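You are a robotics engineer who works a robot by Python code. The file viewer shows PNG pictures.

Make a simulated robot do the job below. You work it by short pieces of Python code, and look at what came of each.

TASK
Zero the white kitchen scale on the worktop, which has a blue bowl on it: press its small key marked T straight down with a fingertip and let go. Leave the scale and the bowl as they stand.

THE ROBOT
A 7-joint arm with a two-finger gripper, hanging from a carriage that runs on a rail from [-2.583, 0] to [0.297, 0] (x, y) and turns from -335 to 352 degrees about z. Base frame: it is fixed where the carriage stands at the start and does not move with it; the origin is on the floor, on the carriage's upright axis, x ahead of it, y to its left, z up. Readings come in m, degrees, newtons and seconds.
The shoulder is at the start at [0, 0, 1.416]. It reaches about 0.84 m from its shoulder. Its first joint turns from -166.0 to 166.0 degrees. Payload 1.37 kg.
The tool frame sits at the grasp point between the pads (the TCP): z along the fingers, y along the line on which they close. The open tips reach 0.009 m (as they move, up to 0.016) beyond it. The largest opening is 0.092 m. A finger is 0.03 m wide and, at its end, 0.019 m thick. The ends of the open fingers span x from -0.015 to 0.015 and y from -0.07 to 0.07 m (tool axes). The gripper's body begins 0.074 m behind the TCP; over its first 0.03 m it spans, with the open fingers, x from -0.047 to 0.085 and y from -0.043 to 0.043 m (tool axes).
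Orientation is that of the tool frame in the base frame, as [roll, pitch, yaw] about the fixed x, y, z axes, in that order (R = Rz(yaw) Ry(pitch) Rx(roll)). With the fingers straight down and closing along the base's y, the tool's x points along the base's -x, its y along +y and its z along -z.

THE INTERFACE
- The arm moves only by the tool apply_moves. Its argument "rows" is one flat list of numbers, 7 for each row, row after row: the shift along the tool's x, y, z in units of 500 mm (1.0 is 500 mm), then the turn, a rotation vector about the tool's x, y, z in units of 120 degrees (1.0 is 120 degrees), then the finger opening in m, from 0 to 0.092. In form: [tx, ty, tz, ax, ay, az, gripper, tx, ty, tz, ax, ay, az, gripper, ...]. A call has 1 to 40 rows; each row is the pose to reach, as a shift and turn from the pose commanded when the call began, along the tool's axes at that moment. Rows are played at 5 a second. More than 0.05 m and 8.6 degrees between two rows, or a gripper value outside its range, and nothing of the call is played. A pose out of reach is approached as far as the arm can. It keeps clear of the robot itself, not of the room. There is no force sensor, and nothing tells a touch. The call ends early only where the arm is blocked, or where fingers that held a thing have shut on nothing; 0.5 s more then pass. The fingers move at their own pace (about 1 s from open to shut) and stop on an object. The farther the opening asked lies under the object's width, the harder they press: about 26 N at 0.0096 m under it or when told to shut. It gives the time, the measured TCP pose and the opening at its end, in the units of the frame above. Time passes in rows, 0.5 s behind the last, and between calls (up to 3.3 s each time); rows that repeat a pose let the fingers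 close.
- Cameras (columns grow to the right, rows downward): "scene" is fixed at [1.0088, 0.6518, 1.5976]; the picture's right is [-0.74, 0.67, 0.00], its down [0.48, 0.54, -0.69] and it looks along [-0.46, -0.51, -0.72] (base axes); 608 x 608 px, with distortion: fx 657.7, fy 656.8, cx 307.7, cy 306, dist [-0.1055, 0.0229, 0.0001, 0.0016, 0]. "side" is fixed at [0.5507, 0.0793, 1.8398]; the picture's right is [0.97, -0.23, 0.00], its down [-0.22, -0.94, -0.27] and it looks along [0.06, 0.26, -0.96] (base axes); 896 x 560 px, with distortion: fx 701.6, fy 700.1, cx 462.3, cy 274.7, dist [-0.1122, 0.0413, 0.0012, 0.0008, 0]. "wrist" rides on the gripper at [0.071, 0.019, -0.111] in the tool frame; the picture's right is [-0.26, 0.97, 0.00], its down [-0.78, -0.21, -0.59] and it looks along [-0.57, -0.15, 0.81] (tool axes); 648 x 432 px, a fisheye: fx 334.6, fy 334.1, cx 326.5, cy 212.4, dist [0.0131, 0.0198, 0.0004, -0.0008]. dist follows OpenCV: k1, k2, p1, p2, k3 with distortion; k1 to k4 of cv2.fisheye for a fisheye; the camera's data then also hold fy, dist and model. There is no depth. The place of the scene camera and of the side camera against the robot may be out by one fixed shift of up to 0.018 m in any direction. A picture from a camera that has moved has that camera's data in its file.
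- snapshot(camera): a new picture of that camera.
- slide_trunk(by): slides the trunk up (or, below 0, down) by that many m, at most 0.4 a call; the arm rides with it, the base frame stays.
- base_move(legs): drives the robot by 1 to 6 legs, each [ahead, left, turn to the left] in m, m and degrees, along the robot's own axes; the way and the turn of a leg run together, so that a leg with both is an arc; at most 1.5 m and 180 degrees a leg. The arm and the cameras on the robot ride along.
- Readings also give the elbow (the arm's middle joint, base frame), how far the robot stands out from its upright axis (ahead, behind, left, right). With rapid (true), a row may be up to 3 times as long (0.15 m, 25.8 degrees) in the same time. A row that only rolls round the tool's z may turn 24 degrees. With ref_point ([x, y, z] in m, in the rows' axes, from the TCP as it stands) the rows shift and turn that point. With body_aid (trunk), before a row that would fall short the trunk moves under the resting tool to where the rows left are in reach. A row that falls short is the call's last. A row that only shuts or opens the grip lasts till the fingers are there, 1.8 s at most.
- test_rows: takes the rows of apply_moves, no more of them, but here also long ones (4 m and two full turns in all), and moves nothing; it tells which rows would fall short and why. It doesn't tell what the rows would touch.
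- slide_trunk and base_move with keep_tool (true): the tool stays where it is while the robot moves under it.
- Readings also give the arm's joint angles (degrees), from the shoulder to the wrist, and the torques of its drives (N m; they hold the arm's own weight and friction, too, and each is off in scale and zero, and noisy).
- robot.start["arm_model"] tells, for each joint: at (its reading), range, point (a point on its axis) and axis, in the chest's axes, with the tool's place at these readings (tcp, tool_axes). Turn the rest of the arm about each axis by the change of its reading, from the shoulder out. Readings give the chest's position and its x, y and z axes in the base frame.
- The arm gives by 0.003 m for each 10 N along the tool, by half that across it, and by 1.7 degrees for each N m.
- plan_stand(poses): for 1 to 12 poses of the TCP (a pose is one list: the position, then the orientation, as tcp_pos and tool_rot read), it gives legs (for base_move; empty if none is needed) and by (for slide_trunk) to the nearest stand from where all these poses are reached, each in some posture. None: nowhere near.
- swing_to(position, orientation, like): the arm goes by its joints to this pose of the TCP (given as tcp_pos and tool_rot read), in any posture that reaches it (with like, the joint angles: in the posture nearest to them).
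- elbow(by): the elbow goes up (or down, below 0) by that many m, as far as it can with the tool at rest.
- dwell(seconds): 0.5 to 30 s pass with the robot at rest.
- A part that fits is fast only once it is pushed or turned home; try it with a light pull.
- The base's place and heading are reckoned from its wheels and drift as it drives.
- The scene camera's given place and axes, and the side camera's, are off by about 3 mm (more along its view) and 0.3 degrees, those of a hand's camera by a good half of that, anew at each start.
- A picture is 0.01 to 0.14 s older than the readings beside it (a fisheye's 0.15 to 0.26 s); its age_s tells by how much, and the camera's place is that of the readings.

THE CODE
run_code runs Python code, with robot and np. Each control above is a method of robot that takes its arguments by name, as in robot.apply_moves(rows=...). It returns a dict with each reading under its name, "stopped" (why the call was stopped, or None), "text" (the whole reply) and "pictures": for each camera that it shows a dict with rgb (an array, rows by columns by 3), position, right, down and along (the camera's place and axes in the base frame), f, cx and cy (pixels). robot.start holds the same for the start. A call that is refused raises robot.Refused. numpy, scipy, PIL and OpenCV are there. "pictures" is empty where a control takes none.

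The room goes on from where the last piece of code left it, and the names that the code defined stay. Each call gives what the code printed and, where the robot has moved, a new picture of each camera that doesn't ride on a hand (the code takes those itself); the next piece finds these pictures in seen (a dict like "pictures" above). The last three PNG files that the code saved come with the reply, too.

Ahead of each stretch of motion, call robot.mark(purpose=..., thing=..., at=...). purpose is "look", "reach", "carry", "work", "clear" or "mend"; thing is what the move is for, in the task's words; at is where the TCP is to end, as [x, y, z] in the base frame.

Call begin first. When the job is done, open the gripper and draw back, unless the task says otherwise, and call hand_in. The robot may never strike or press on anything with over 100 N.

Request:
begin()

```text
The code runs in /workdir/runs/start0.
time: 0.0
tcp_pos: [0.3166, 0.294, 1.1669]
tool_rot: [180.0, -0.1, 180.0]
finger_gap: 0.0916
joint angles: [-50.9, -2.1, 93.4, 23.9, 0.0, -115.2, 50.9]
joint torques: [1.04, 8.65, 14.34, 7.04, -0.78, -0.05, -0.12]
elbow: [0.0963, 0.1183, 1.2988]
trunk travel left (down, up): [-0.454, 0.206]
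robot x, y, heading: [0.0011, 0.0019, -0.1]
stands out: [0.364, 0.094, 0.383, 0.094]
chest position: [-0.0001, -0.0011, 1.4147]
chest axes: [[1.0, 0.0, 0.0], [0.0, 1.0, 0.0], [0.0, 0.0, 1.0]]
at 0 s; pictures: scene, side
```

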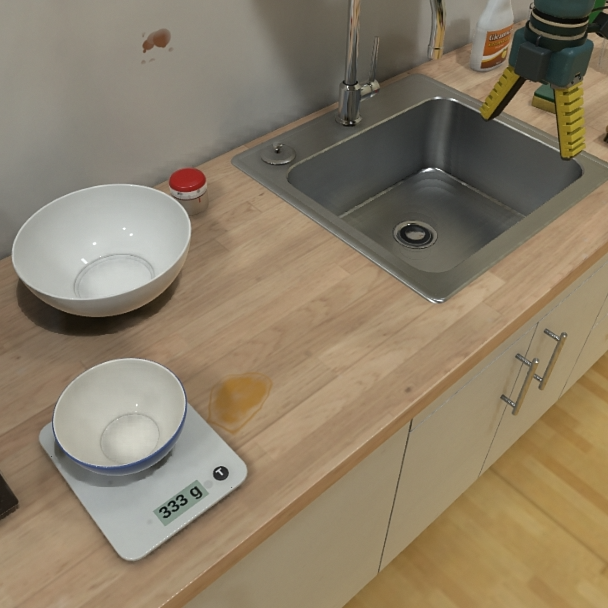

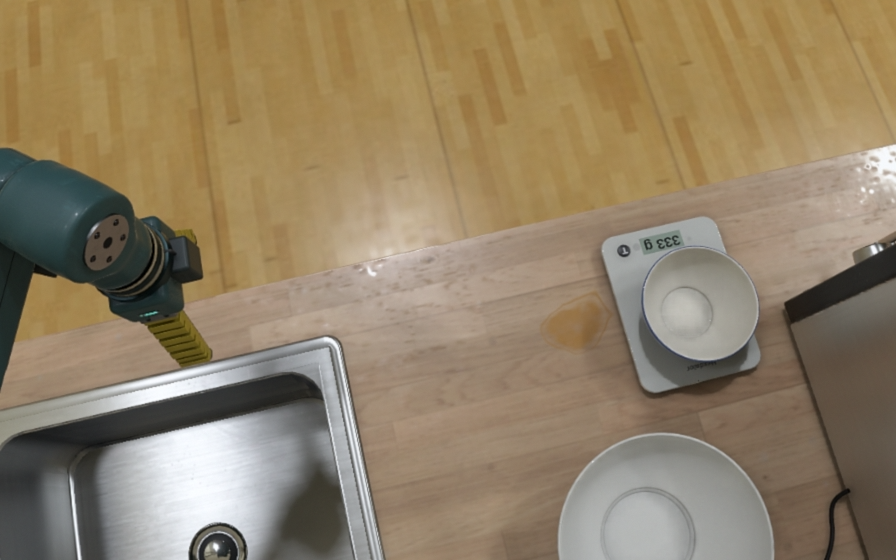

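```python
import cv2
from PIL import Image
S=robot.start
print(S.keys())
for k,v in S['pictures'].items():
    print(k,{a:b for a,b in v.items() if a!='rgb'})
print(S['arm_model'])
def crop(p,box,s,name):
    im=Image.fromarray(np.asarray(p['rgb']).astype(np.uint8)).crop(box)
    im=im.resize((im.width*s,im.height*s),Image.BICUBIC); im.save(name)
crop(S['pictures']['scene'],(20,340,280,580),4,'a.png')
crop(S['pictures']['side'],(580,200,780,400),5,'b.png')
w=robot.snapshot(camera='wrist')
Image.fromarray(w['pictures']['wrist']['rgb']).save('c.png')
print({a:b for a,b in w['pictures']['wrist'].items() if a!='rgb'})
```

```text
dict_keys(['stopped', 'text', 'time', 'tcp_pos', 'tool_rot', 'finger_gap', 'joint angles', 'joint torques', 'elbow', 'trunk travel left (down, up)', 'robot x, y, heading', 'stands out', 'chest position', 'chest axes', 'pictures', 'arm_model'])
scene {'position': array([1.0088, 0.6518, 1.5976]), 'right': array([-0.7418,  0.6706,  0.    ]), 'down': array([ 0.4847,  0.5362, -0.691 ]), 'along': array([-0.4634, -0.5126, -0.7228]), 'f': 657.7, 'cx': 307.7, 'cy': 306.0, 'fy': 656.8, 'dist': array([-1.055e-01,  2.290e-02,  1.000e-04,  1.600e-03,  0.000e+00]), 'model': 'radial', 'age_s': 0.047}
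wrist {'position': array([0.2461, 0.3129, 1.2795]), 'right': array([2.613e-01, 9.653e-01, 8.000e-04]), 'down': array([ 0.7787, -0.2113,  0.5907]), 'along': array([ 0.5704, -0.1537, -0.8069]), 'f': 334.6, 'cx': 326.5, 'cy': 212.4, 'fy': 334.1, 'dist': array([ 0.0131,  0.0198,  0.0004, -0.0008]), 'model': 'fisheye', 'age_s': 0.198}
side {'position': array([0.5507, 0.0793, 1.8398]), 'right': array([ 0.9733, -0.2295,  0.    ]), 'down': array([-0.2212, -0.9381, -0.2664]), 'along': array([ 0.0611,  0.2593, -0.9639]), 'f': 701.6, 'cx': 462.3, 'cy': 274.7, 'fy': 700.1, 'dist': array([-0.1122,  0.0413,  0.0012,  0.0008,  0.    ]), 'model': 'radial', 'age_s': 0.04}
{'at': [-50.9, -2.13, 93.38, 23.92, 0.0, -115.16, 50.9], 'range': [[-164.0, 164.0], [-66.0, 124.0], [-26.0, 95.0], [2.0, 147.0], [-164.0, 164.0], [-115.0, 115.0], [-172.0, 172.0]], 'point': [[0.0, 0.0, 0.0983], [0.0, 0.0, 0.0], [-0.0037, -0.0045, -0.1558], [0.0942, 0.1158, -0.1173], [0.1568, 0.1929, -0.1094], [0.3167, 0.2939, -0.0252], [0.3167, 0.2939, -0.0952]], 'axis': [[0.0, 0.0, -1.0], [0.776, -0.6307, 0.0], [0.776, -0.6307, 0.0], [0.776, -0.6307, 0.0], [0.5708, 0.7023, 0.4253], [0.776, -0.6307, 0.0], [0.0001, 0.0, -1.0]], 'slides': [False, False, False, False, False, False, False], 'tcp': [0.3167, 0.2939, -0.2482], 'tool_axes': [[-1.0, 0.0001, -0.0001], [0.0001, 1.0, 0.0], [0.0001, 0.0, -1.0]]}
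{'position': array([0.2461, 0.3129, 1.2795]), 'right': array([2.613e-01, 9.653e-01, 8.000e-04]), 'down': array([ 0.7787, -0.2113,  0.5907]), 'along': array([ 0.5704, -0.1537, -0.8069]), 'f': 334.6, 'cx': 326.5, 'cy': 212.4, 'fy': 334.1, 'dist': array([ 0.0131,  0.0198,  0.0004, -0.0008]), 'model': 'fisheye', 'age_s': 0.198}
at 0 s; pictures: a.png, b.png, c.png
```

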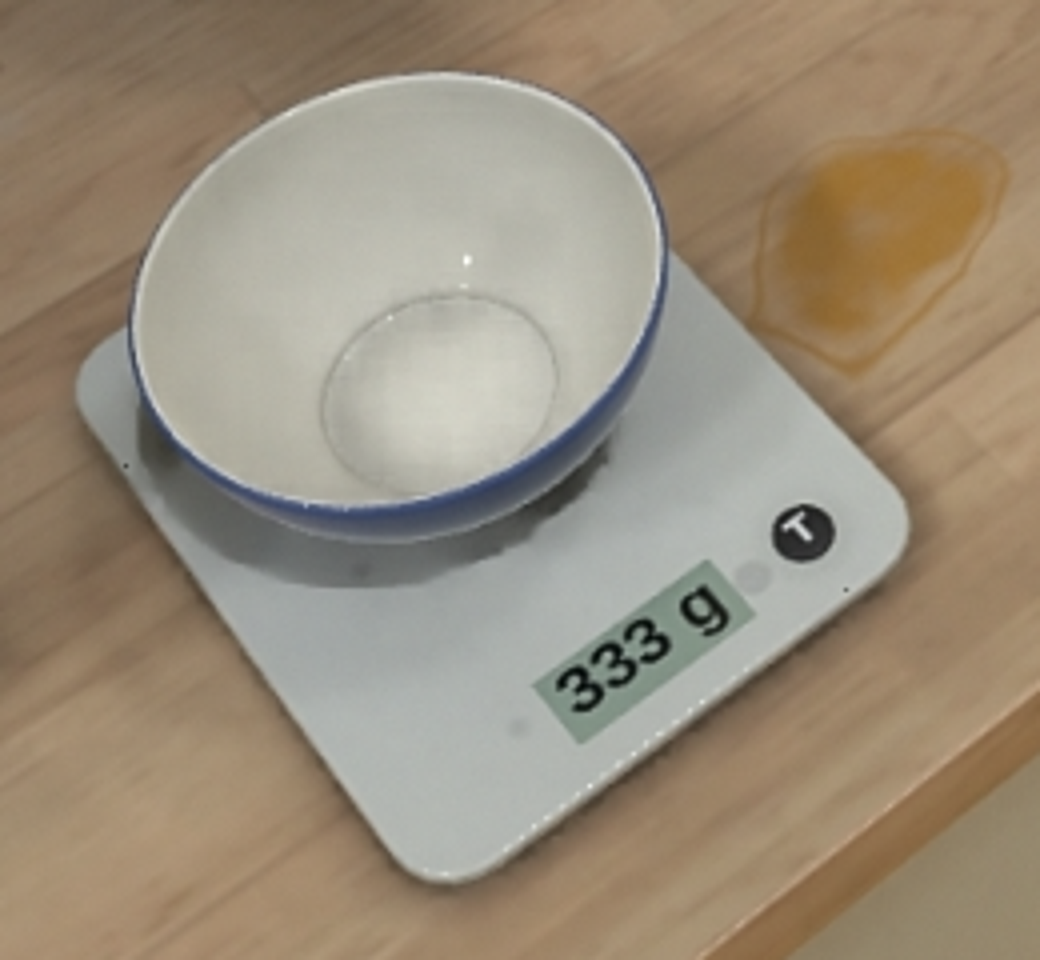

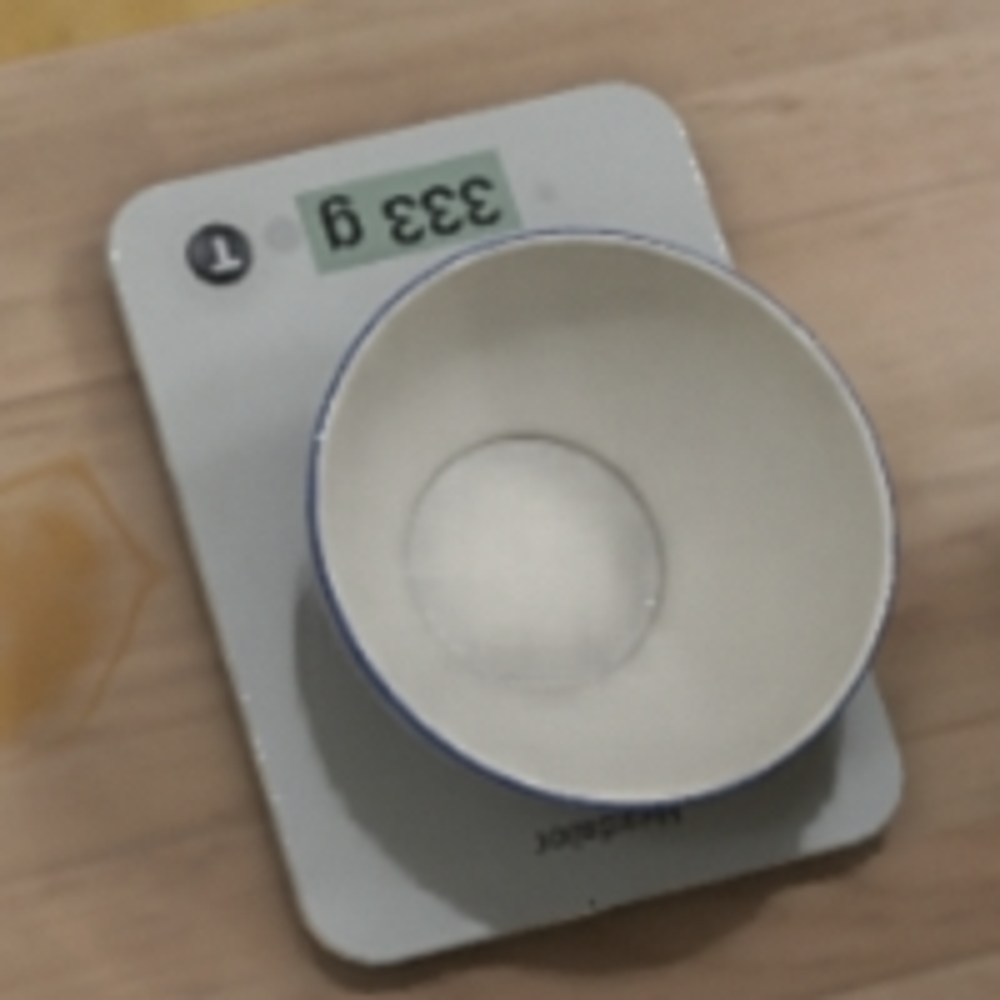

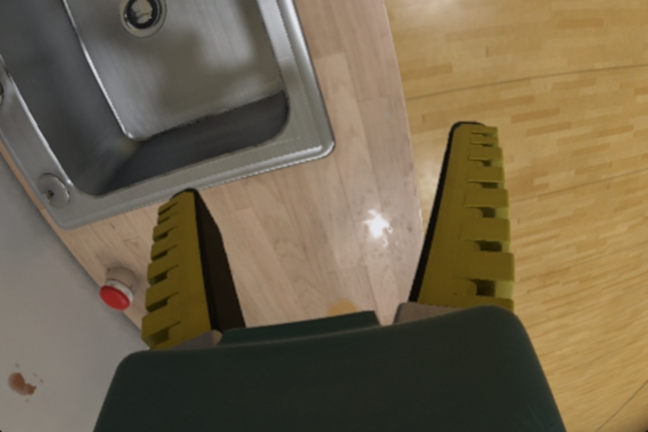

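```python
def K(p): return np.array([[p['f'],0,p['cx']],[0,p['fy'],p['cy']],[0,0,1.]])
def Rm(p): return np.array([p['right'],p['down'],p['along']])
def ray(p,uv):
    a=np.array([[uv]],float)
    if p['model']=='fisheye': n=cv2.fisheye.undistortPoints(a,K(p),np.array(p['dist']))[0,0]
    else: n=cv2.undistortPoints(a,K(p),np.array(p['dist']))[0,0]
    d=Rm(p).T@np.array([n[0],n[1],1]); return np.array(p['position']),d/np.linalg.norm(d)
def proj(p,X):
    c=(Rm(p)@(np.array(X,float)-p['position'])).reshape(1,1,3)
    if p['model']=='fisheye': return cv2.fisheye.projectPoints(c,np.zeros(3),np.zeros(3),K(p),np.array(p['dist']))[0].ravel()
    return cv2.projectPoints(c,np.zeros(3),np.zeros(3),K(p),np.array(p['dist']))[0].ravel()
def tri(*rs):
    A=np.zeros((3,3));b=np.zeros(3)
    for o,d in rs:
        M=np.eye(3)-np.outer(d,d);A+=M;b+=M@o
    X=np.linalg.solve(A,b)
    return X,[np.linalg.norm(np.cross(X-o,d)) for o,d in rs]
def onz(p,uv,z):
    o,d=ray(p,uv);return o+d*(z-o[2])/d[2]
sc=S['pictures']['scene'];sd=S['pictures']['side'];w0=w['pictures']['wrist']
A=lambda x,y:(20+(x+.5)/4-.5,340+(y+.5)/4-.5)
B=lambda x,y:(580+(x+.5)/5-.5,200+(y+.5)/5-.5)
np.set_printoptions(precision=4,suppress=True)
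for n,a,b in [('key',A(803,532),B(219,254)),('d1',A(711,559),B(320,275)),('d2',A(756,617),B(296,194)),('d3',A(580,745),B(499,149))]:
    print(n,tri(ray(sc,a),ray(sd,b)))
print('drain',tri(ray(sc,(415,234)),ray(sd,(217,548)),), tri(ray(sc,(415,234)),ray(w0,(142,12))))
print('sink corner',tri(ray(sc,(438,303)),ray(sd,(338,339))),tri(ray(sc,(438,303)),ray(sd,(338,339)),ray(w0,(333,152))))
print('timer',tri(ray(sc,(187,179)),ray(w0,(114,298))))
rimA=[A(*q) for q in [(440,72),(130,330),(667,250),(350,508),(230,150),(580,105),(600,400),(190,455)]]
rimB=[B(*q) for q in [(310,500),(580,230),(897,540),(630,805),(380,320),(800,310),(830,725),(400,715)]]
for z in np.arange(0.96,1.06,0.01):
    out=[]
    for p,r in((sc,rimA),(sd,rimB)):
        P=np.array([onz(p,u,z)[:2] for u in r])
        s=np.linalg.lstsq(np.c_[2*P,np.ones(len(P))],(P**2).sum(1),rcond=None)[0]
        out.append((s[0],s[1],np.sqrt(s[2]+s[0]**2+s[1]**2)))
    print(round(z,3),np.array(out).ravel())
for n,u in [('oven corner',(786,305)),('oven2',(860,560))]:
    for z in (0.92,1.1,1.2): print(n,onz(sd,u,z))
crop(sc,(460,0,608,180),5,'a.png');crop(sd,(80,200,260,380),5,'b.png')
for y in (-.046,-.065,.046,.065):
    X=np.array(S['tcp_pos'])+[0,y,-0.009];print(y,proj(sc,X),proj(sd,X),proj(w0,X))
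```

```text
key (array([0.8307, 0.3069, 0.9303]), [np.float64(0.00033173973974238194), np.float64(0.0003317397397425545)])
d1 (array([0.8558, 0.2955, 0.9293]), [np.float64(0.00041941351397225076), np.float64(0.00041941351397248257)])
d2 (array([0.8567, 0.319 , 0.9295]), [np.float64(0.00012296786912896542), np.float64(0.00012296786912880682)])
d3 (array([0.9157, 0.3186, 0.9305]), [np.float64(6.525551711743063e-05), np.float64(6.52555171171546e-05)])
drain (array([0.1646, 0.0427, 0.7435]), [np.float64(0.001571927634820392), np.float64(0.001571927634820591)]) (array([0.157 , 0.0298, 0.7356]), [np.float64(0.0053873482058421), np.float64(0.005387348205841926)])
sink corner (array([0.4231, 0.2834, 0.9066]), [np.float64(0.00331525547056883), np.float64(0.003315255470568729)]) (array([0.4226, 0.28  , 0.9067]), [np.float64(0.005798943307004839), np.float64(0.0031340569275596737), np.float64(0.0061993667924515865)])
timer (array([ 0.5518, -0.1551,  0.9616]), [np.float64(0.003233037916164311), np.float64(0.003233037916164274)])
0.96 [0.8772 0.1751 0.0783 0.9008 0.2087 0.0781]
0.97 [0.8793 0.1826 0.077  0.8968 0.2072 0.0772]
0.98 [0.8813 0.1901 0.0758 0.8928 0.2057 0.0763]
0.99 [0.8834 0.1976 0.0746 0.8888 0.2043 0.0754]
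1.0 [0.8854 0.205  0.0733 0.8848 0.2028 0.0745]
1.01 [0.8875 0.2125 0.0721 0.8809 0.2013 0.0736]
1.02 [0.8896 0.22   0.0709 0.8769 0.1999 0.0727]
1.03 [0.8916 0.2275 0.0697 0.8729 0.1984 0.0718]
1.04 [0.8937 0.2349 0.0684 0.8689 0.1969 0.071 ]
1.05 [0.8958 0.2424 0.0672 0.8649 0.1954 0.0701]
1.06 [0.8978 0.2499 0.066  0.861  0.194  0.0692]
oven corner [1.032  0.1828 0.92  ]
oven corner [0.9378 0.1625 1.1   ]
oven corner [0.8855 0.1513 1.2   ]
oven2 [ 1.0157 -0.1573  0.92  ]
oven2 [ 0.9247 -0.111   1.1   ]
oven2 [ 0.8741 -0.0853  1.2   ]
-0.046 [493.5719 116.3614] [194.821  350.1421] [229.2201 205.3491]
-0.065 [481.8897 110.7395] [197.3817 368.6418] [194.7312 214.074 ]
0.046 [553.7105 145.6478] [183.4573 264.0775] [432.917  158.2797]
0.065 [566.9    152.1479] [181.315  247.0418] [474.7955 149.5365]
at 0 s; pictures: a.png, b.png
```

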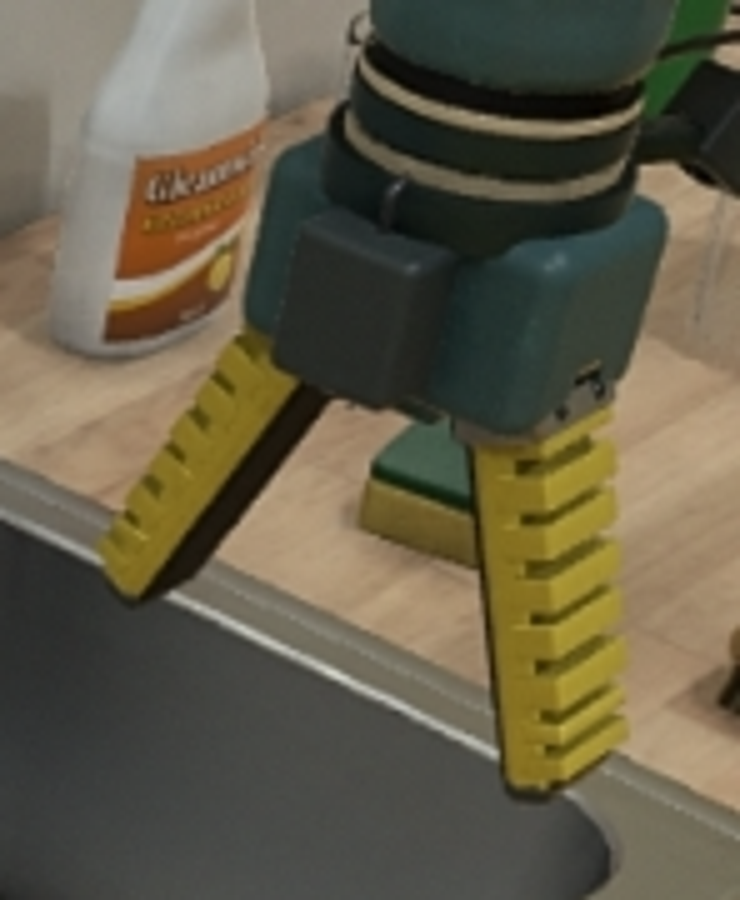

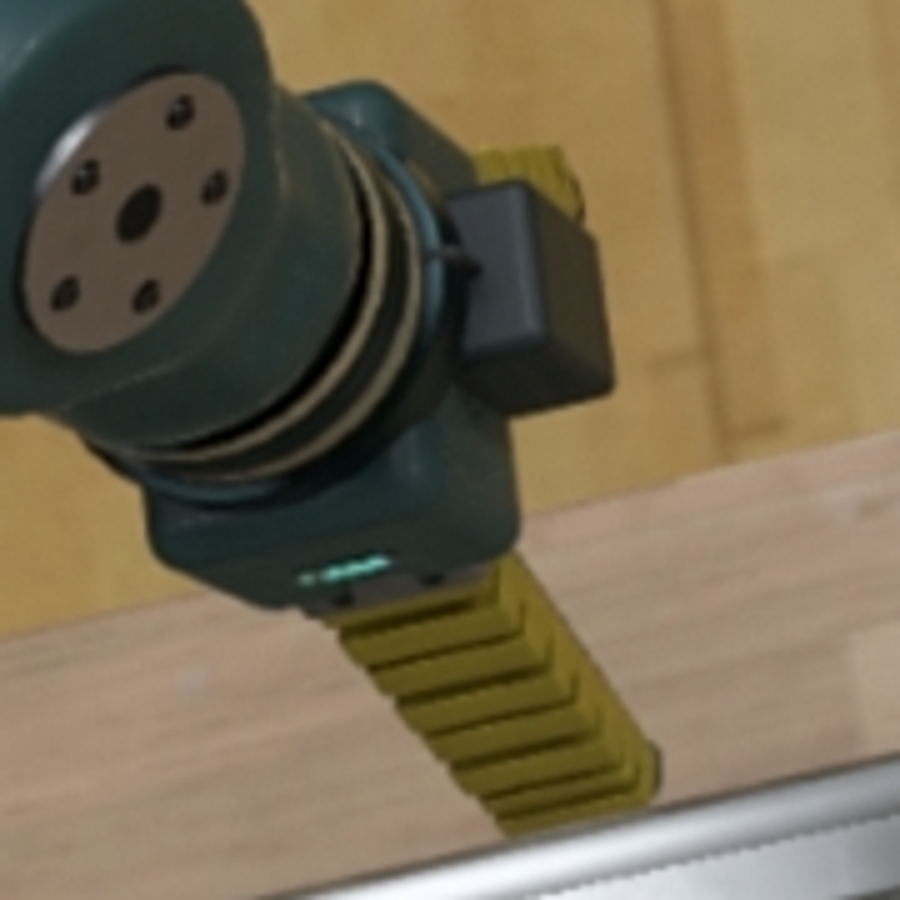

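```python
from scipy.spatial.transform import Rotation as Ro
base=onz(sc,(348,120),0.91);print('tap base',base)
for u in [(355,0),(436,56),(437,0)]:
    o,d=ray(sc,u);print(u,o+d*(base[0]-o[0])/d[0])
for yaw in (120,135):
    print(robot.plan_stand(poses=[[0.8307,0.3069,0.94,180,0,yaw],[0.8307,0.3069,1.08,180,0,yaw]]))
crop(sc,(300,0,480,140),5,'a.png')
```

```text
tap base [ 0.1612 -0.1654  0.91  ]
(355, 0) [ 0.1612 -0.1622  1.1526]
(436, 56) [0.1612 0.0283 1.115 ]
(437, 0) [0.1612 0.0156 1.2041]
{'stopped': None, 'text': 'legs: None\nby: None', 'legs': None, 'by': None, 'pictures': {}}
{'stopped': None, 'text': 'legs: None\nby: None', 'legs': None, 'by': None, 'pictures': {}}
at 0 s; pictures: scene, side, a.png
```

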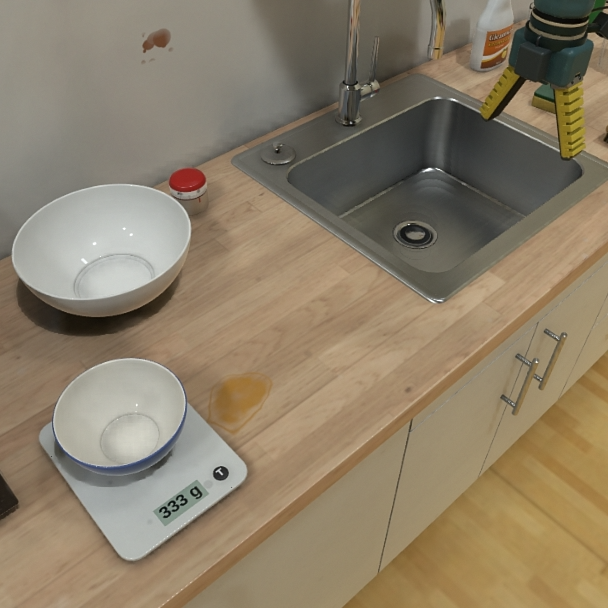

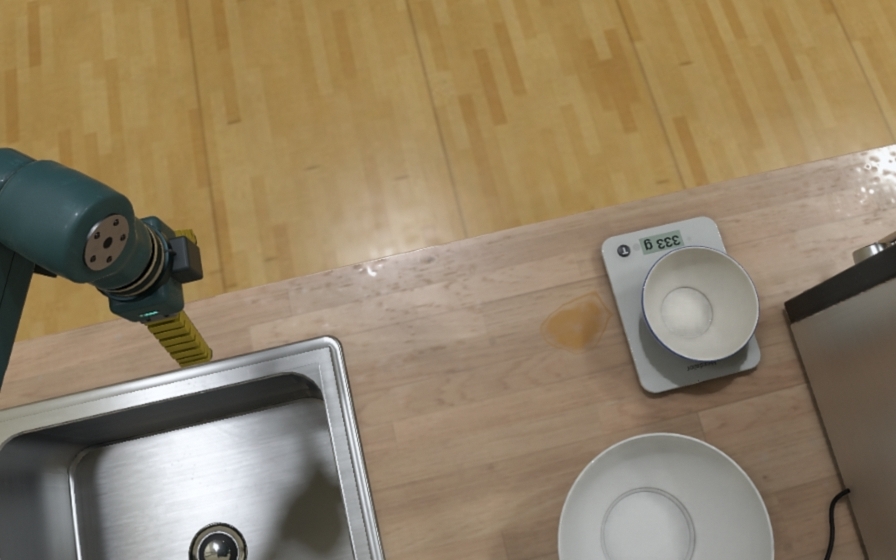

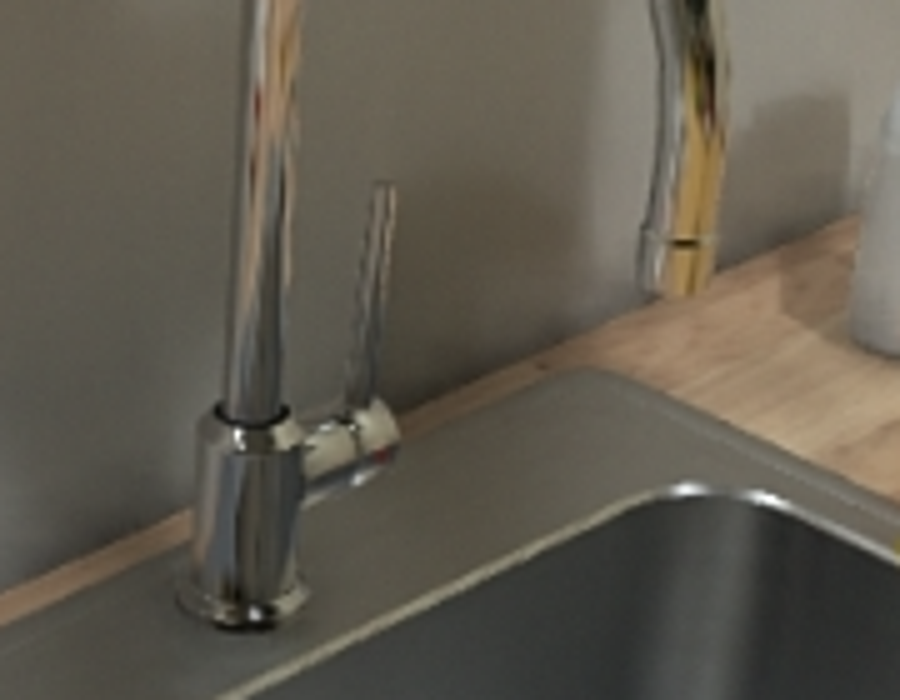

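```python
M=S['arm_model']
def fk(q):
    R=np.eye(3);t=np.zeros(3);pts=[]
    for i in range(7):
        p=np.array(M['point'][i]);a=np.array(M['axis'][i]);a=a/np.linalg.norm(a)
        pts.append(R@p+t)
        Ri=Ro.from_rotvec(a*np.radians(q[i]-M['at'][i])).as_matrix()
        t=t+R@(p-Ri@p);R=R@Ri
    return R@np.array(M['tcp'])+t,R@np.array(M['tool_axes']).T,np.array(pts)
def ori(yaw,tilt,head):
    R0=Ro.from_euler('xyz',[180,0,yaw],degrees=True)
    h=np.radians(head);ax=np.cross([0,0,-1],[np.cos(h),np.sin(h),0])
    return Ro.from_rotvec(ax*np.radians(tilt))*R0
P=np.array(M['point']);ax=np.array(M['axis'][1])
pl=P-np.outer(P@ax,ax)
print('links',np.linalg.norm(pl[2]-pl[1]),np.linalg.norm(pl[3]-pl[2]),np.linalg.norm(pl[5]-pl[3]),P[5]@ax)
print('max',max(np.linalg.norm(fk([0,0,a,b,0,0,0])[2][5]) for a in range(-26,30,2) for b in range(2,30,2)))
key=np.array([0.8307,0.3069,0.9303])
for tilt in (4,6,8,10,12,15,18,22):
  for yaw in (120,150):
    R=ori(yaw,tilt,20);p=key-R.apply([0,0,0.016]);e=list(R.as_euler('xyz',degrees=True))
    r=robot.plan_stand(poses=[list(p-[0,0,.005])+e,list(p+[0,0,.05])+e]);print(tilt,yaw,r['legs'],r['by'])
```

```text
links 0.15590888014366647 0.15980844956920082 0.2933737017198106 0.06039646999999997
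max 0.612058228875714
4 120 None None
4 150 None None
6 120 None None
6 150 None None
8 120 [[0.2938, 0.0, 0.0]] -0.2
8 150 [[0.2938, 0.0, 0.0]] -0.2
10 120 [[0.2938, 0.0, 0.0]] -0.2
10 150 [[0.2938, 0.0, 0.0]] -0.2
12 120 [[0.2938, 0.0, 0.0]] -0.2
12 150 [[0.2938, 0.0, 0.0]] -0.2
15 120 [[0.2938, 0.0, 0.0]] -0.2
15 150 [[0.2938, 0.0, 0.0]] -0.2
18 120 [[0.2938, 0.0, 0.0]] -0.2
18 150 [[0.2938, 0.0, 0.0]] -0.2
22 120 [[0.2938, 0.0, 0.0]] -0.2
22 150 [[0.2938, 0.0, 0.0]] -0.2
at 0 s; pictures: scene, side
```

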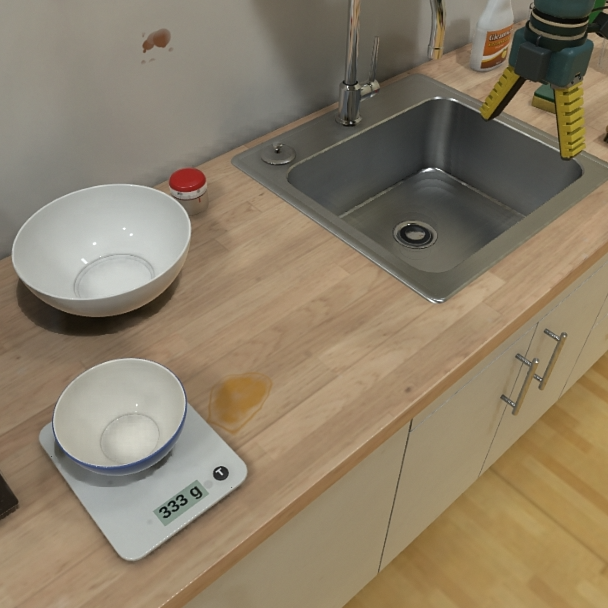

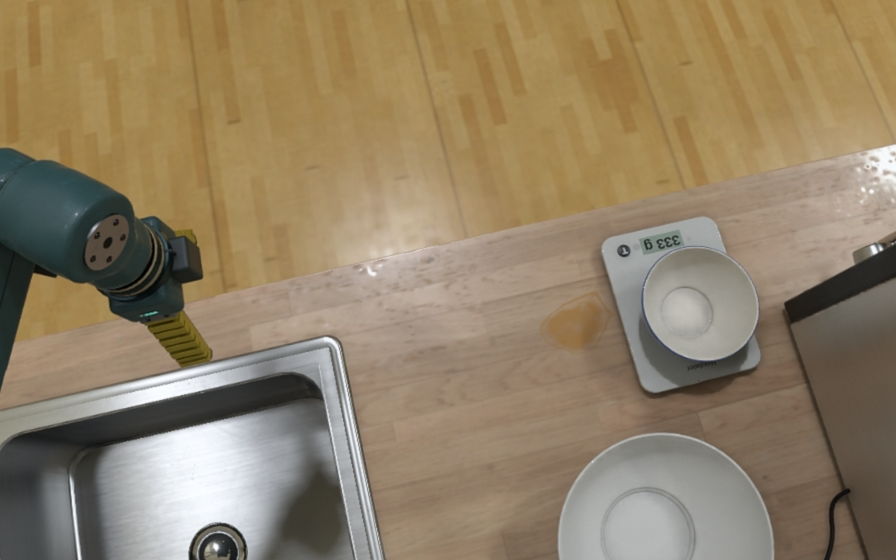

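```python
from scipy.spatial.transform import Slerp
def mkrows(p0,R0,way,g0):
    rows=[];pa,Ra,ga=np.array(p0,float),R0,g0
    for pb,Rb,gb,n in way:
        sl=Slerp([0,1],Ro.concatenate([Ra,Rb]))
        for i in range(1,n+1):
            s=i/n;p=pa+(np.array(pb)-pa)*s;R=sl(s)
            rows+=list(R0.inv().apply(p-p0)/0.5)+list((R0.inv()*R).as_rotvec(degrees=True)/120)+[ga+(gb-ga)*s]
        pa,Ra,ga=np.array(pb,float),Rb,gb
    return [float(x) for x in rows]
def pose(r): return np.array(r['tcp_pos'],float),Ro.from_euler('xyz',r['tool_rot'],degrees=True)
p0,R0=pose(S)
Rk=ori(140,12,20)
p1=key-Rk.apply([0,0,0.016])-[0.294,0,0];p1[2]=1.175
rows=mkrows(p0,R0,[(p1,Rk,0.0,8)],0.0916)
print(p1,robot.test_rows(rows=rows)['text'])
```

```text
[0.5336 0.3058 1.175 ] every row is in reach
at 0 s; pictures: scene, side
```

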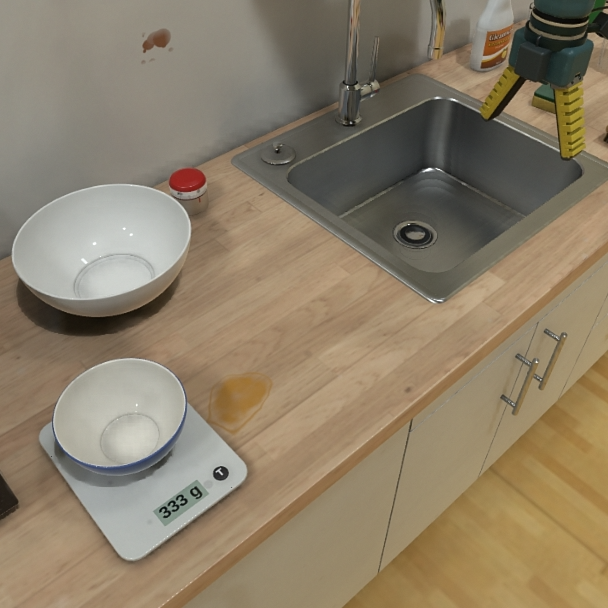

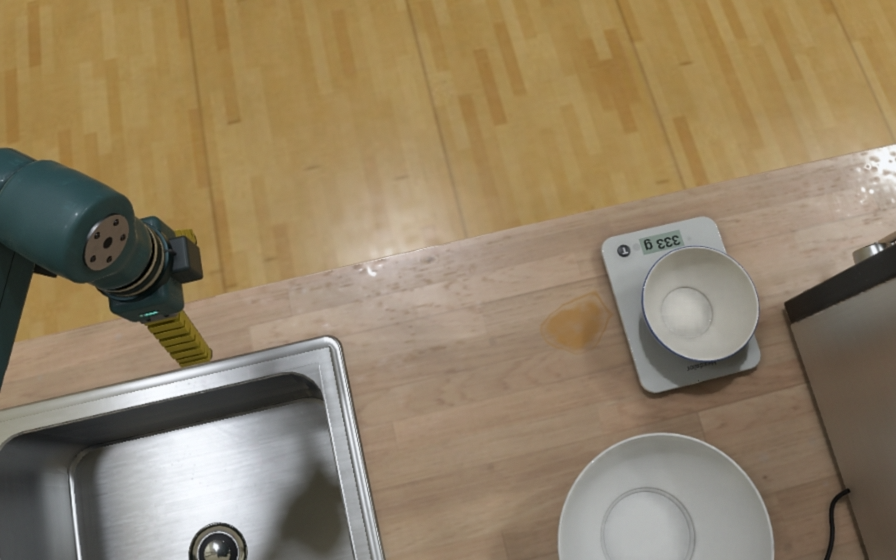

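```python
robot.mark(purpose='reach',thing='key marked T on the kitchen scale',at=[float(x) for x in p1])
r1=robot.apply_moves(rows=rows);print(r1['text'])
print(fk(r1['joint angles'])[2]+r1['chest position'])
w1=robot.snapshot(camera='wrist')['pictures']['wrist']
sc1=robot.snapshot(camera='scene')['pictures']['scene'];sd1=robot.snapshot(camera='side')['pictures']['side']
crop(w1,(0,0,648,432),2,'c.png')
def around(p,X,h,s,name):
    u=np.round(proj(p,X)).astype(int);box=(u[0]-h,u[1]-h,u[0]+h,u[1]+h);crop(p,box,s,name);print(name,box,s)
around(sc1,r1['tcp_pos'],50,8,'a.png');around(sd1,r1['tcp_pos'],50,8,'b.png')
```

```text
time: 2.1
tcp_pos: [0.5331, 0.3055, 1.1748]
tool_rot: [169.8, 5.8, 139.6]
finger_gap: 0.0
joint angles: [-36.7, 51.1, 42.7, 8.4, -3.4, -90.8, 76.2]
joint torques: [1.58, 15.5, 14.85, 7.74, -0.86, 0.35, -0.06]
elbow: [0.2201, 0.163, 1.3624]
joints allow a turn about the tool's z of: [90.0, -240.0]
trunk travel left (down, up): [-0.454, 0.206]
robot x, y, heading: [0.0011, 0.0019, -0.1]
stands out: [0.562, 0.094, 0.384, 0.094]
chest position: [-0.0003, -0.0012, 1.4147]
chest axes: [[1.0, 0.0, -0.0002], [0.0, 1.0, -0.0001], [0.0002, 0.0001, 1.0]]
[[-0.0003 -0.0012  1.513 ]
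 [-0.0003 -0.0012  1.4147]
 [ 0.097   0.0713  1.3168]
 [ 0.2199  0.1628  1.3621]
 [ 0.2989  0.2217  1.3475]
 [ 0.4895  0.2886  1.3929]
 [ 0.503   0.2935  1.3244]]
a.png (np.int64(370), np.int64(141), np.int64(470), np.int64(241)) 8
b.png (np.int64(343), np.int64(194), np.int64(443), np.int64(294)) 8
at 2 s; pictures: scene, side, c.png, a.png, b.png
```

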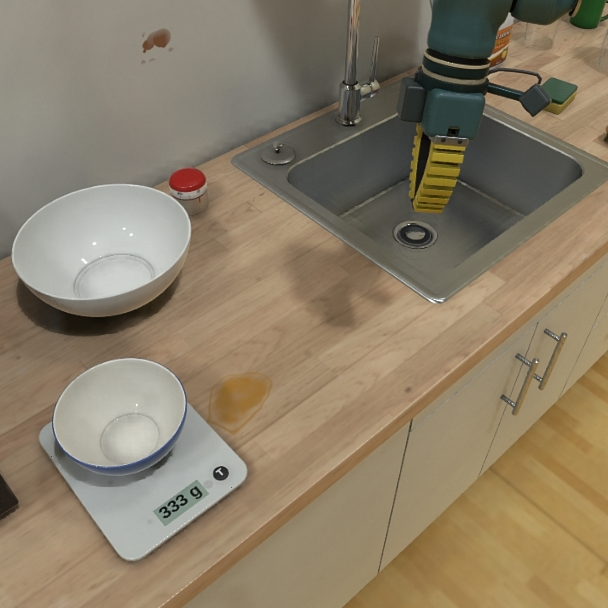

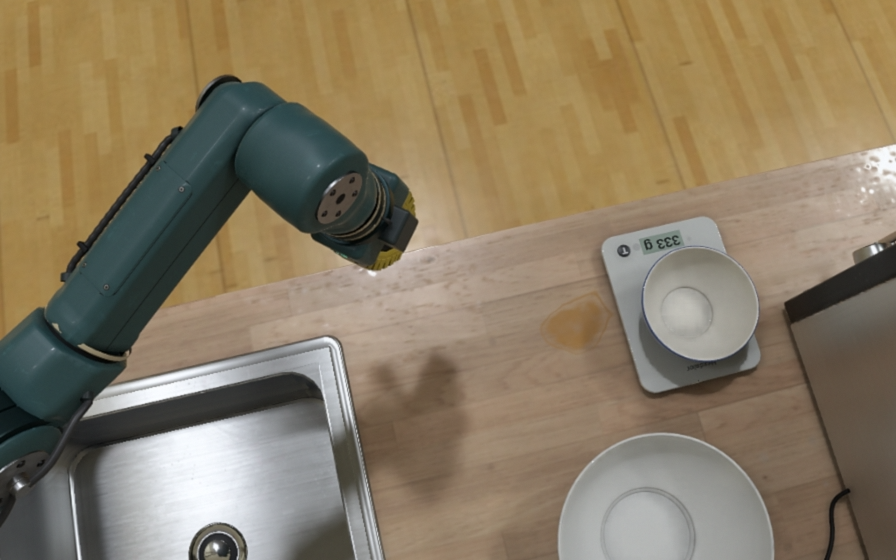

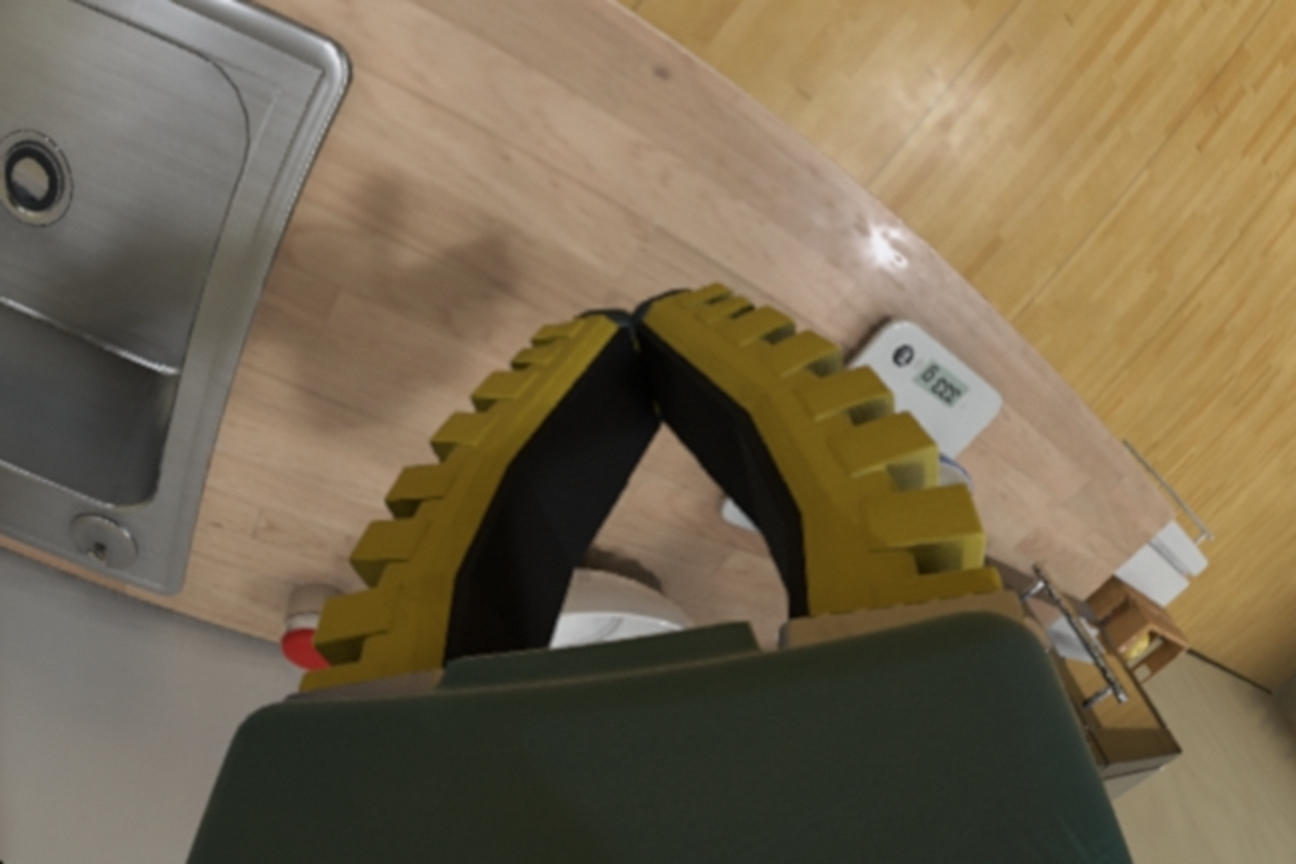

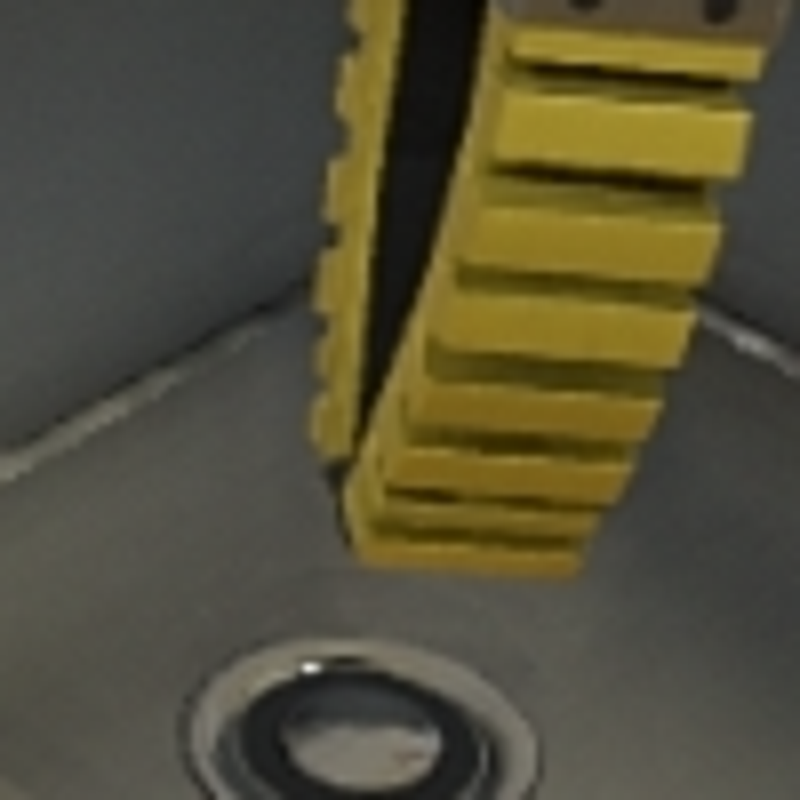

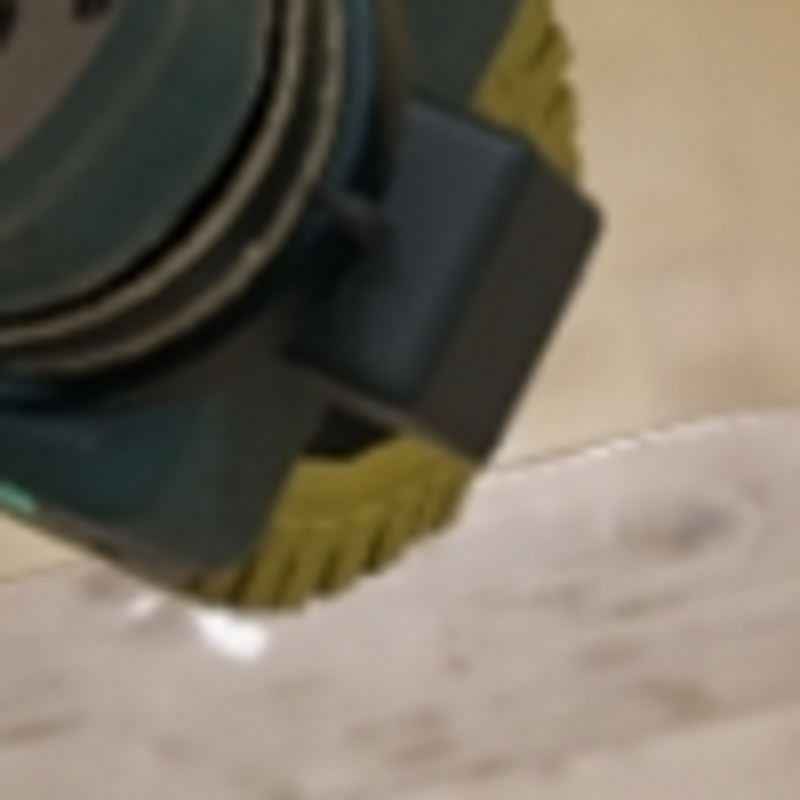

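```python
robot.mark(purpose='reach',thing='key marked T on the kitchen scale',at=[0.826,0.306,1.175])
r2=robot.base_move(legs=[[0.2935,0,0]]);print(r2['text'])
def snaps():
    return [robot.snapshot(camera=c)['pictures'][c] for c in ('wrist','scene','side')]
w2,sc2,sd2=snaps()
crop(w2,(0,0,648,432),2,'c.png')
around(sc2,r2['tcp_pos'],50,8,'a.png');around(sd2,r2['tcp_pos'],50,8,'b.png')
```

```text
time: 4.2
tcp_pos: [0.8236, 0.3058, 1.1762]
tool_rot: [169.4, 5.9, 139.4]
finger_gap: 0.0
joint angles: [-36.7, 50.9, 42.8, 8.6, -3.3, -90.7, 76.3]
joint torques: [1.02, 14.59, 14.8, 7.73, -1.0, 0.31, -0.03]
elbow: [0.5107, 0.1621, 1.3622]
trunk travel left (down, up): [-0.454, 0.206]
robot x, y, heading: [0.2883, -0.0027, 0.0]
stands out: [0.562, 0.094, 0.384, 0.094]
chest position: [0.2911, -0.0009, 1.4159]
chest axes: [[1.0, -0.0014, 0.0], [0.0014, 1.0, 0.0], [0.0, 0.0, 1.0]]
a.png (np.int64(148), np.int64(274), np.int64(248), np.int64(374)) 8
b.png (np.int64(620), np.int64(132), np.int64(720), np.int64(232)) 8
at 4 s; pictures: scene, side, c.png, a.png, b.png
```

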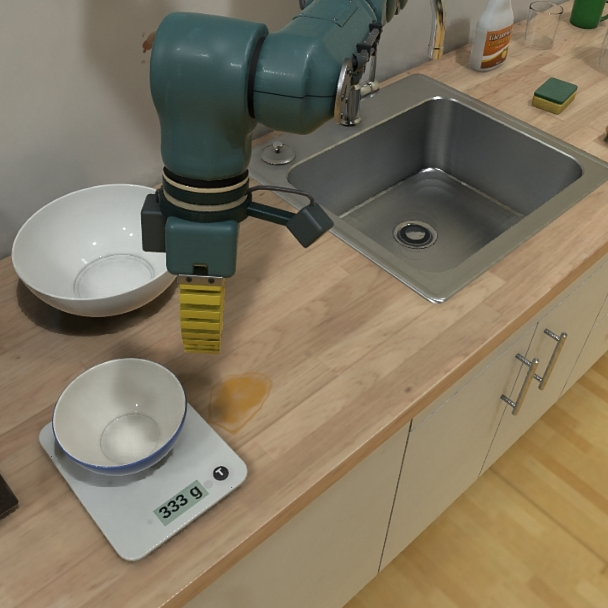

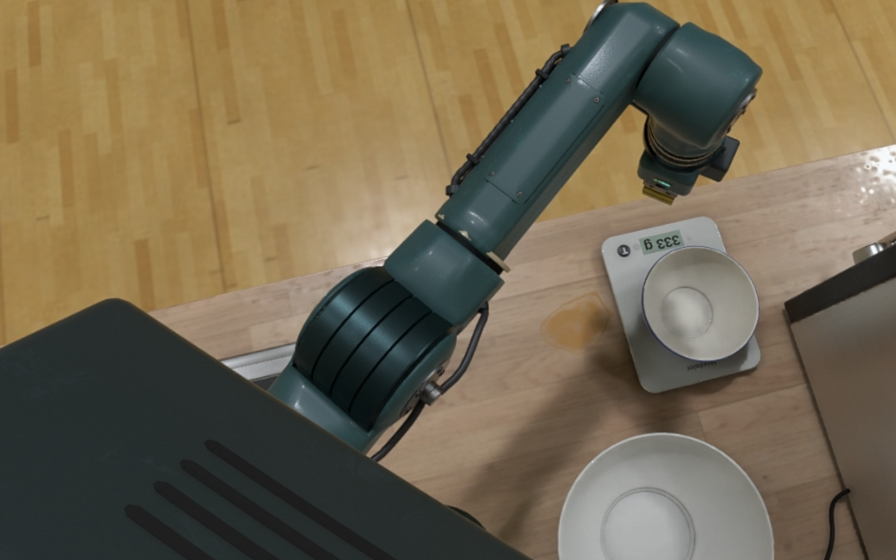

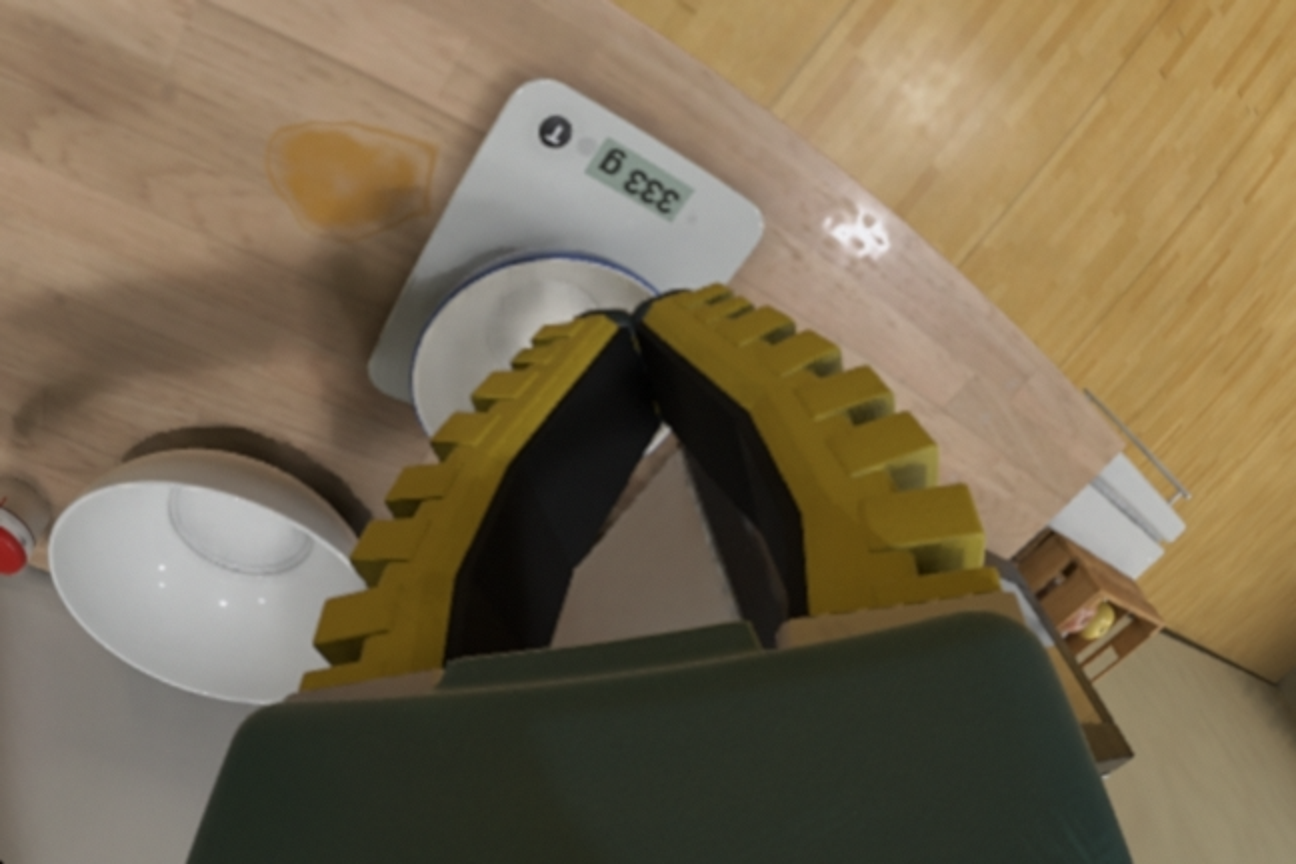

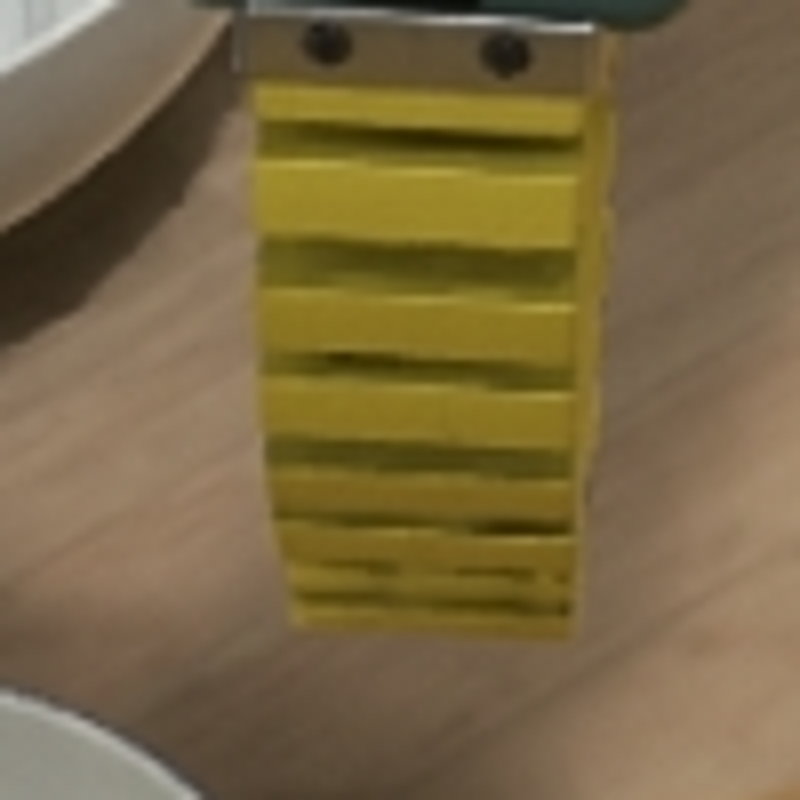

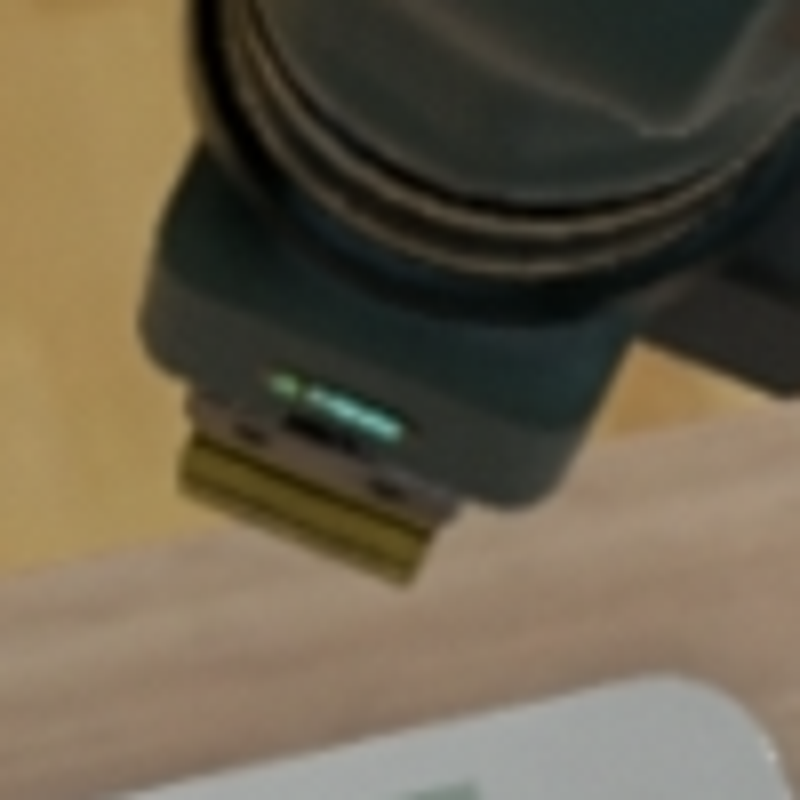

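```python
C=lambda x,y:((x+.5)/2-.5,(y+.5)/2-.5)
print('key w1,w2',tri(ray(w1,C(903,356)),ray(w2,C(555,131))))
print('key w2,sc',tri(ray(sc,A(803,532)),ray(w2,C(555,131))))
print('key w2,sd',tri(ray(sd,B(219,254)),ray(w2,C(555,131))))
print(onz(w2,C(555,131),0.93))
p2,R2=pose(r2)
print(R2.inv().apply(w2['position']-p2))
def ontool(wp,r,uv,x):
    p,R=pose(r);o,d=ray(wp,uv);o=R.inv().apply(o-p);d=R.inv().apply(d);return o+d*(x-o[0])/d[0]
for n,u in [('Lyellow in',(620,326)),('Lyellow tip',(602,315)),('Lblack',(590,311)),('Lout',(570,322)),('Lout2',(545,325)),('meet',(632,320)),('Ry in',(640,322)),('Ry tip',(655,303)),('Rblack',(680,290)),('Rout',(720,284))]:
    print(n,ontool(w2,r2,C(*u),0.015),ontool(w2,r2,C(*u),0.013))
crop(w2,(255,125,395,225),9,'c.png')
crop(w0,(430,105,530,205),9,'b.png')
```

```text
key w1,w2 (array([0.8267, 0.2977, 0.9302]), [np.float64(0.0011738225063984496), np.float64(0.0011738225063985396)])
key w2,sc (array([0.8281, 0.298 , 0.9163]), [np.float64(0.0017231015690226076), np.float64(0.001723101569022569)])
key w2,sd (array([0.8234, 0.3021, 0.9509]), [np.float64(0.0006506040033965276), np.float64(0.0006506040033965295)])
[0.8267 0.2988 0.93  ]
[ 0.0697  0.0194 -0.1118]
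Lyellow in [ 0.015  -0.0023  0.0001] [ 0.013  -0.0031  0.0042]
Lyellow tip [ 0.015  -0.0063  0.0069] [ 0.013  -0.0073  0.0112]
Lblack [ 0.015  -0.0091  0.0102] [ 0.013  -0.0102  0.0147]
Lout [ 0.015  -0.0131  0.0075] [ 0.013  -0.0143  0.0118]
Lout2 [ 0.015  -0.0188  0.0092] [ 0.013  -0.0202  0.0136]
meet [0.015  0.     0.0014] [ 0.013  -0.0007  0.0055]
Ry in [ 0.015   0.0016 -0.0003] [0.013  0.001  0.0038]
Ry tip [0.015  0.0046 0.0064] [0.013  0.004  0.0107]
Rblack [0.015  0.0097 0.0096] [0.013  0.0093 0.014 ]
Rout [0.015  0.0177 0.008 ] [0.013  0.0176 0.0123]
at 4 s; pictures: c.png, b.png
```

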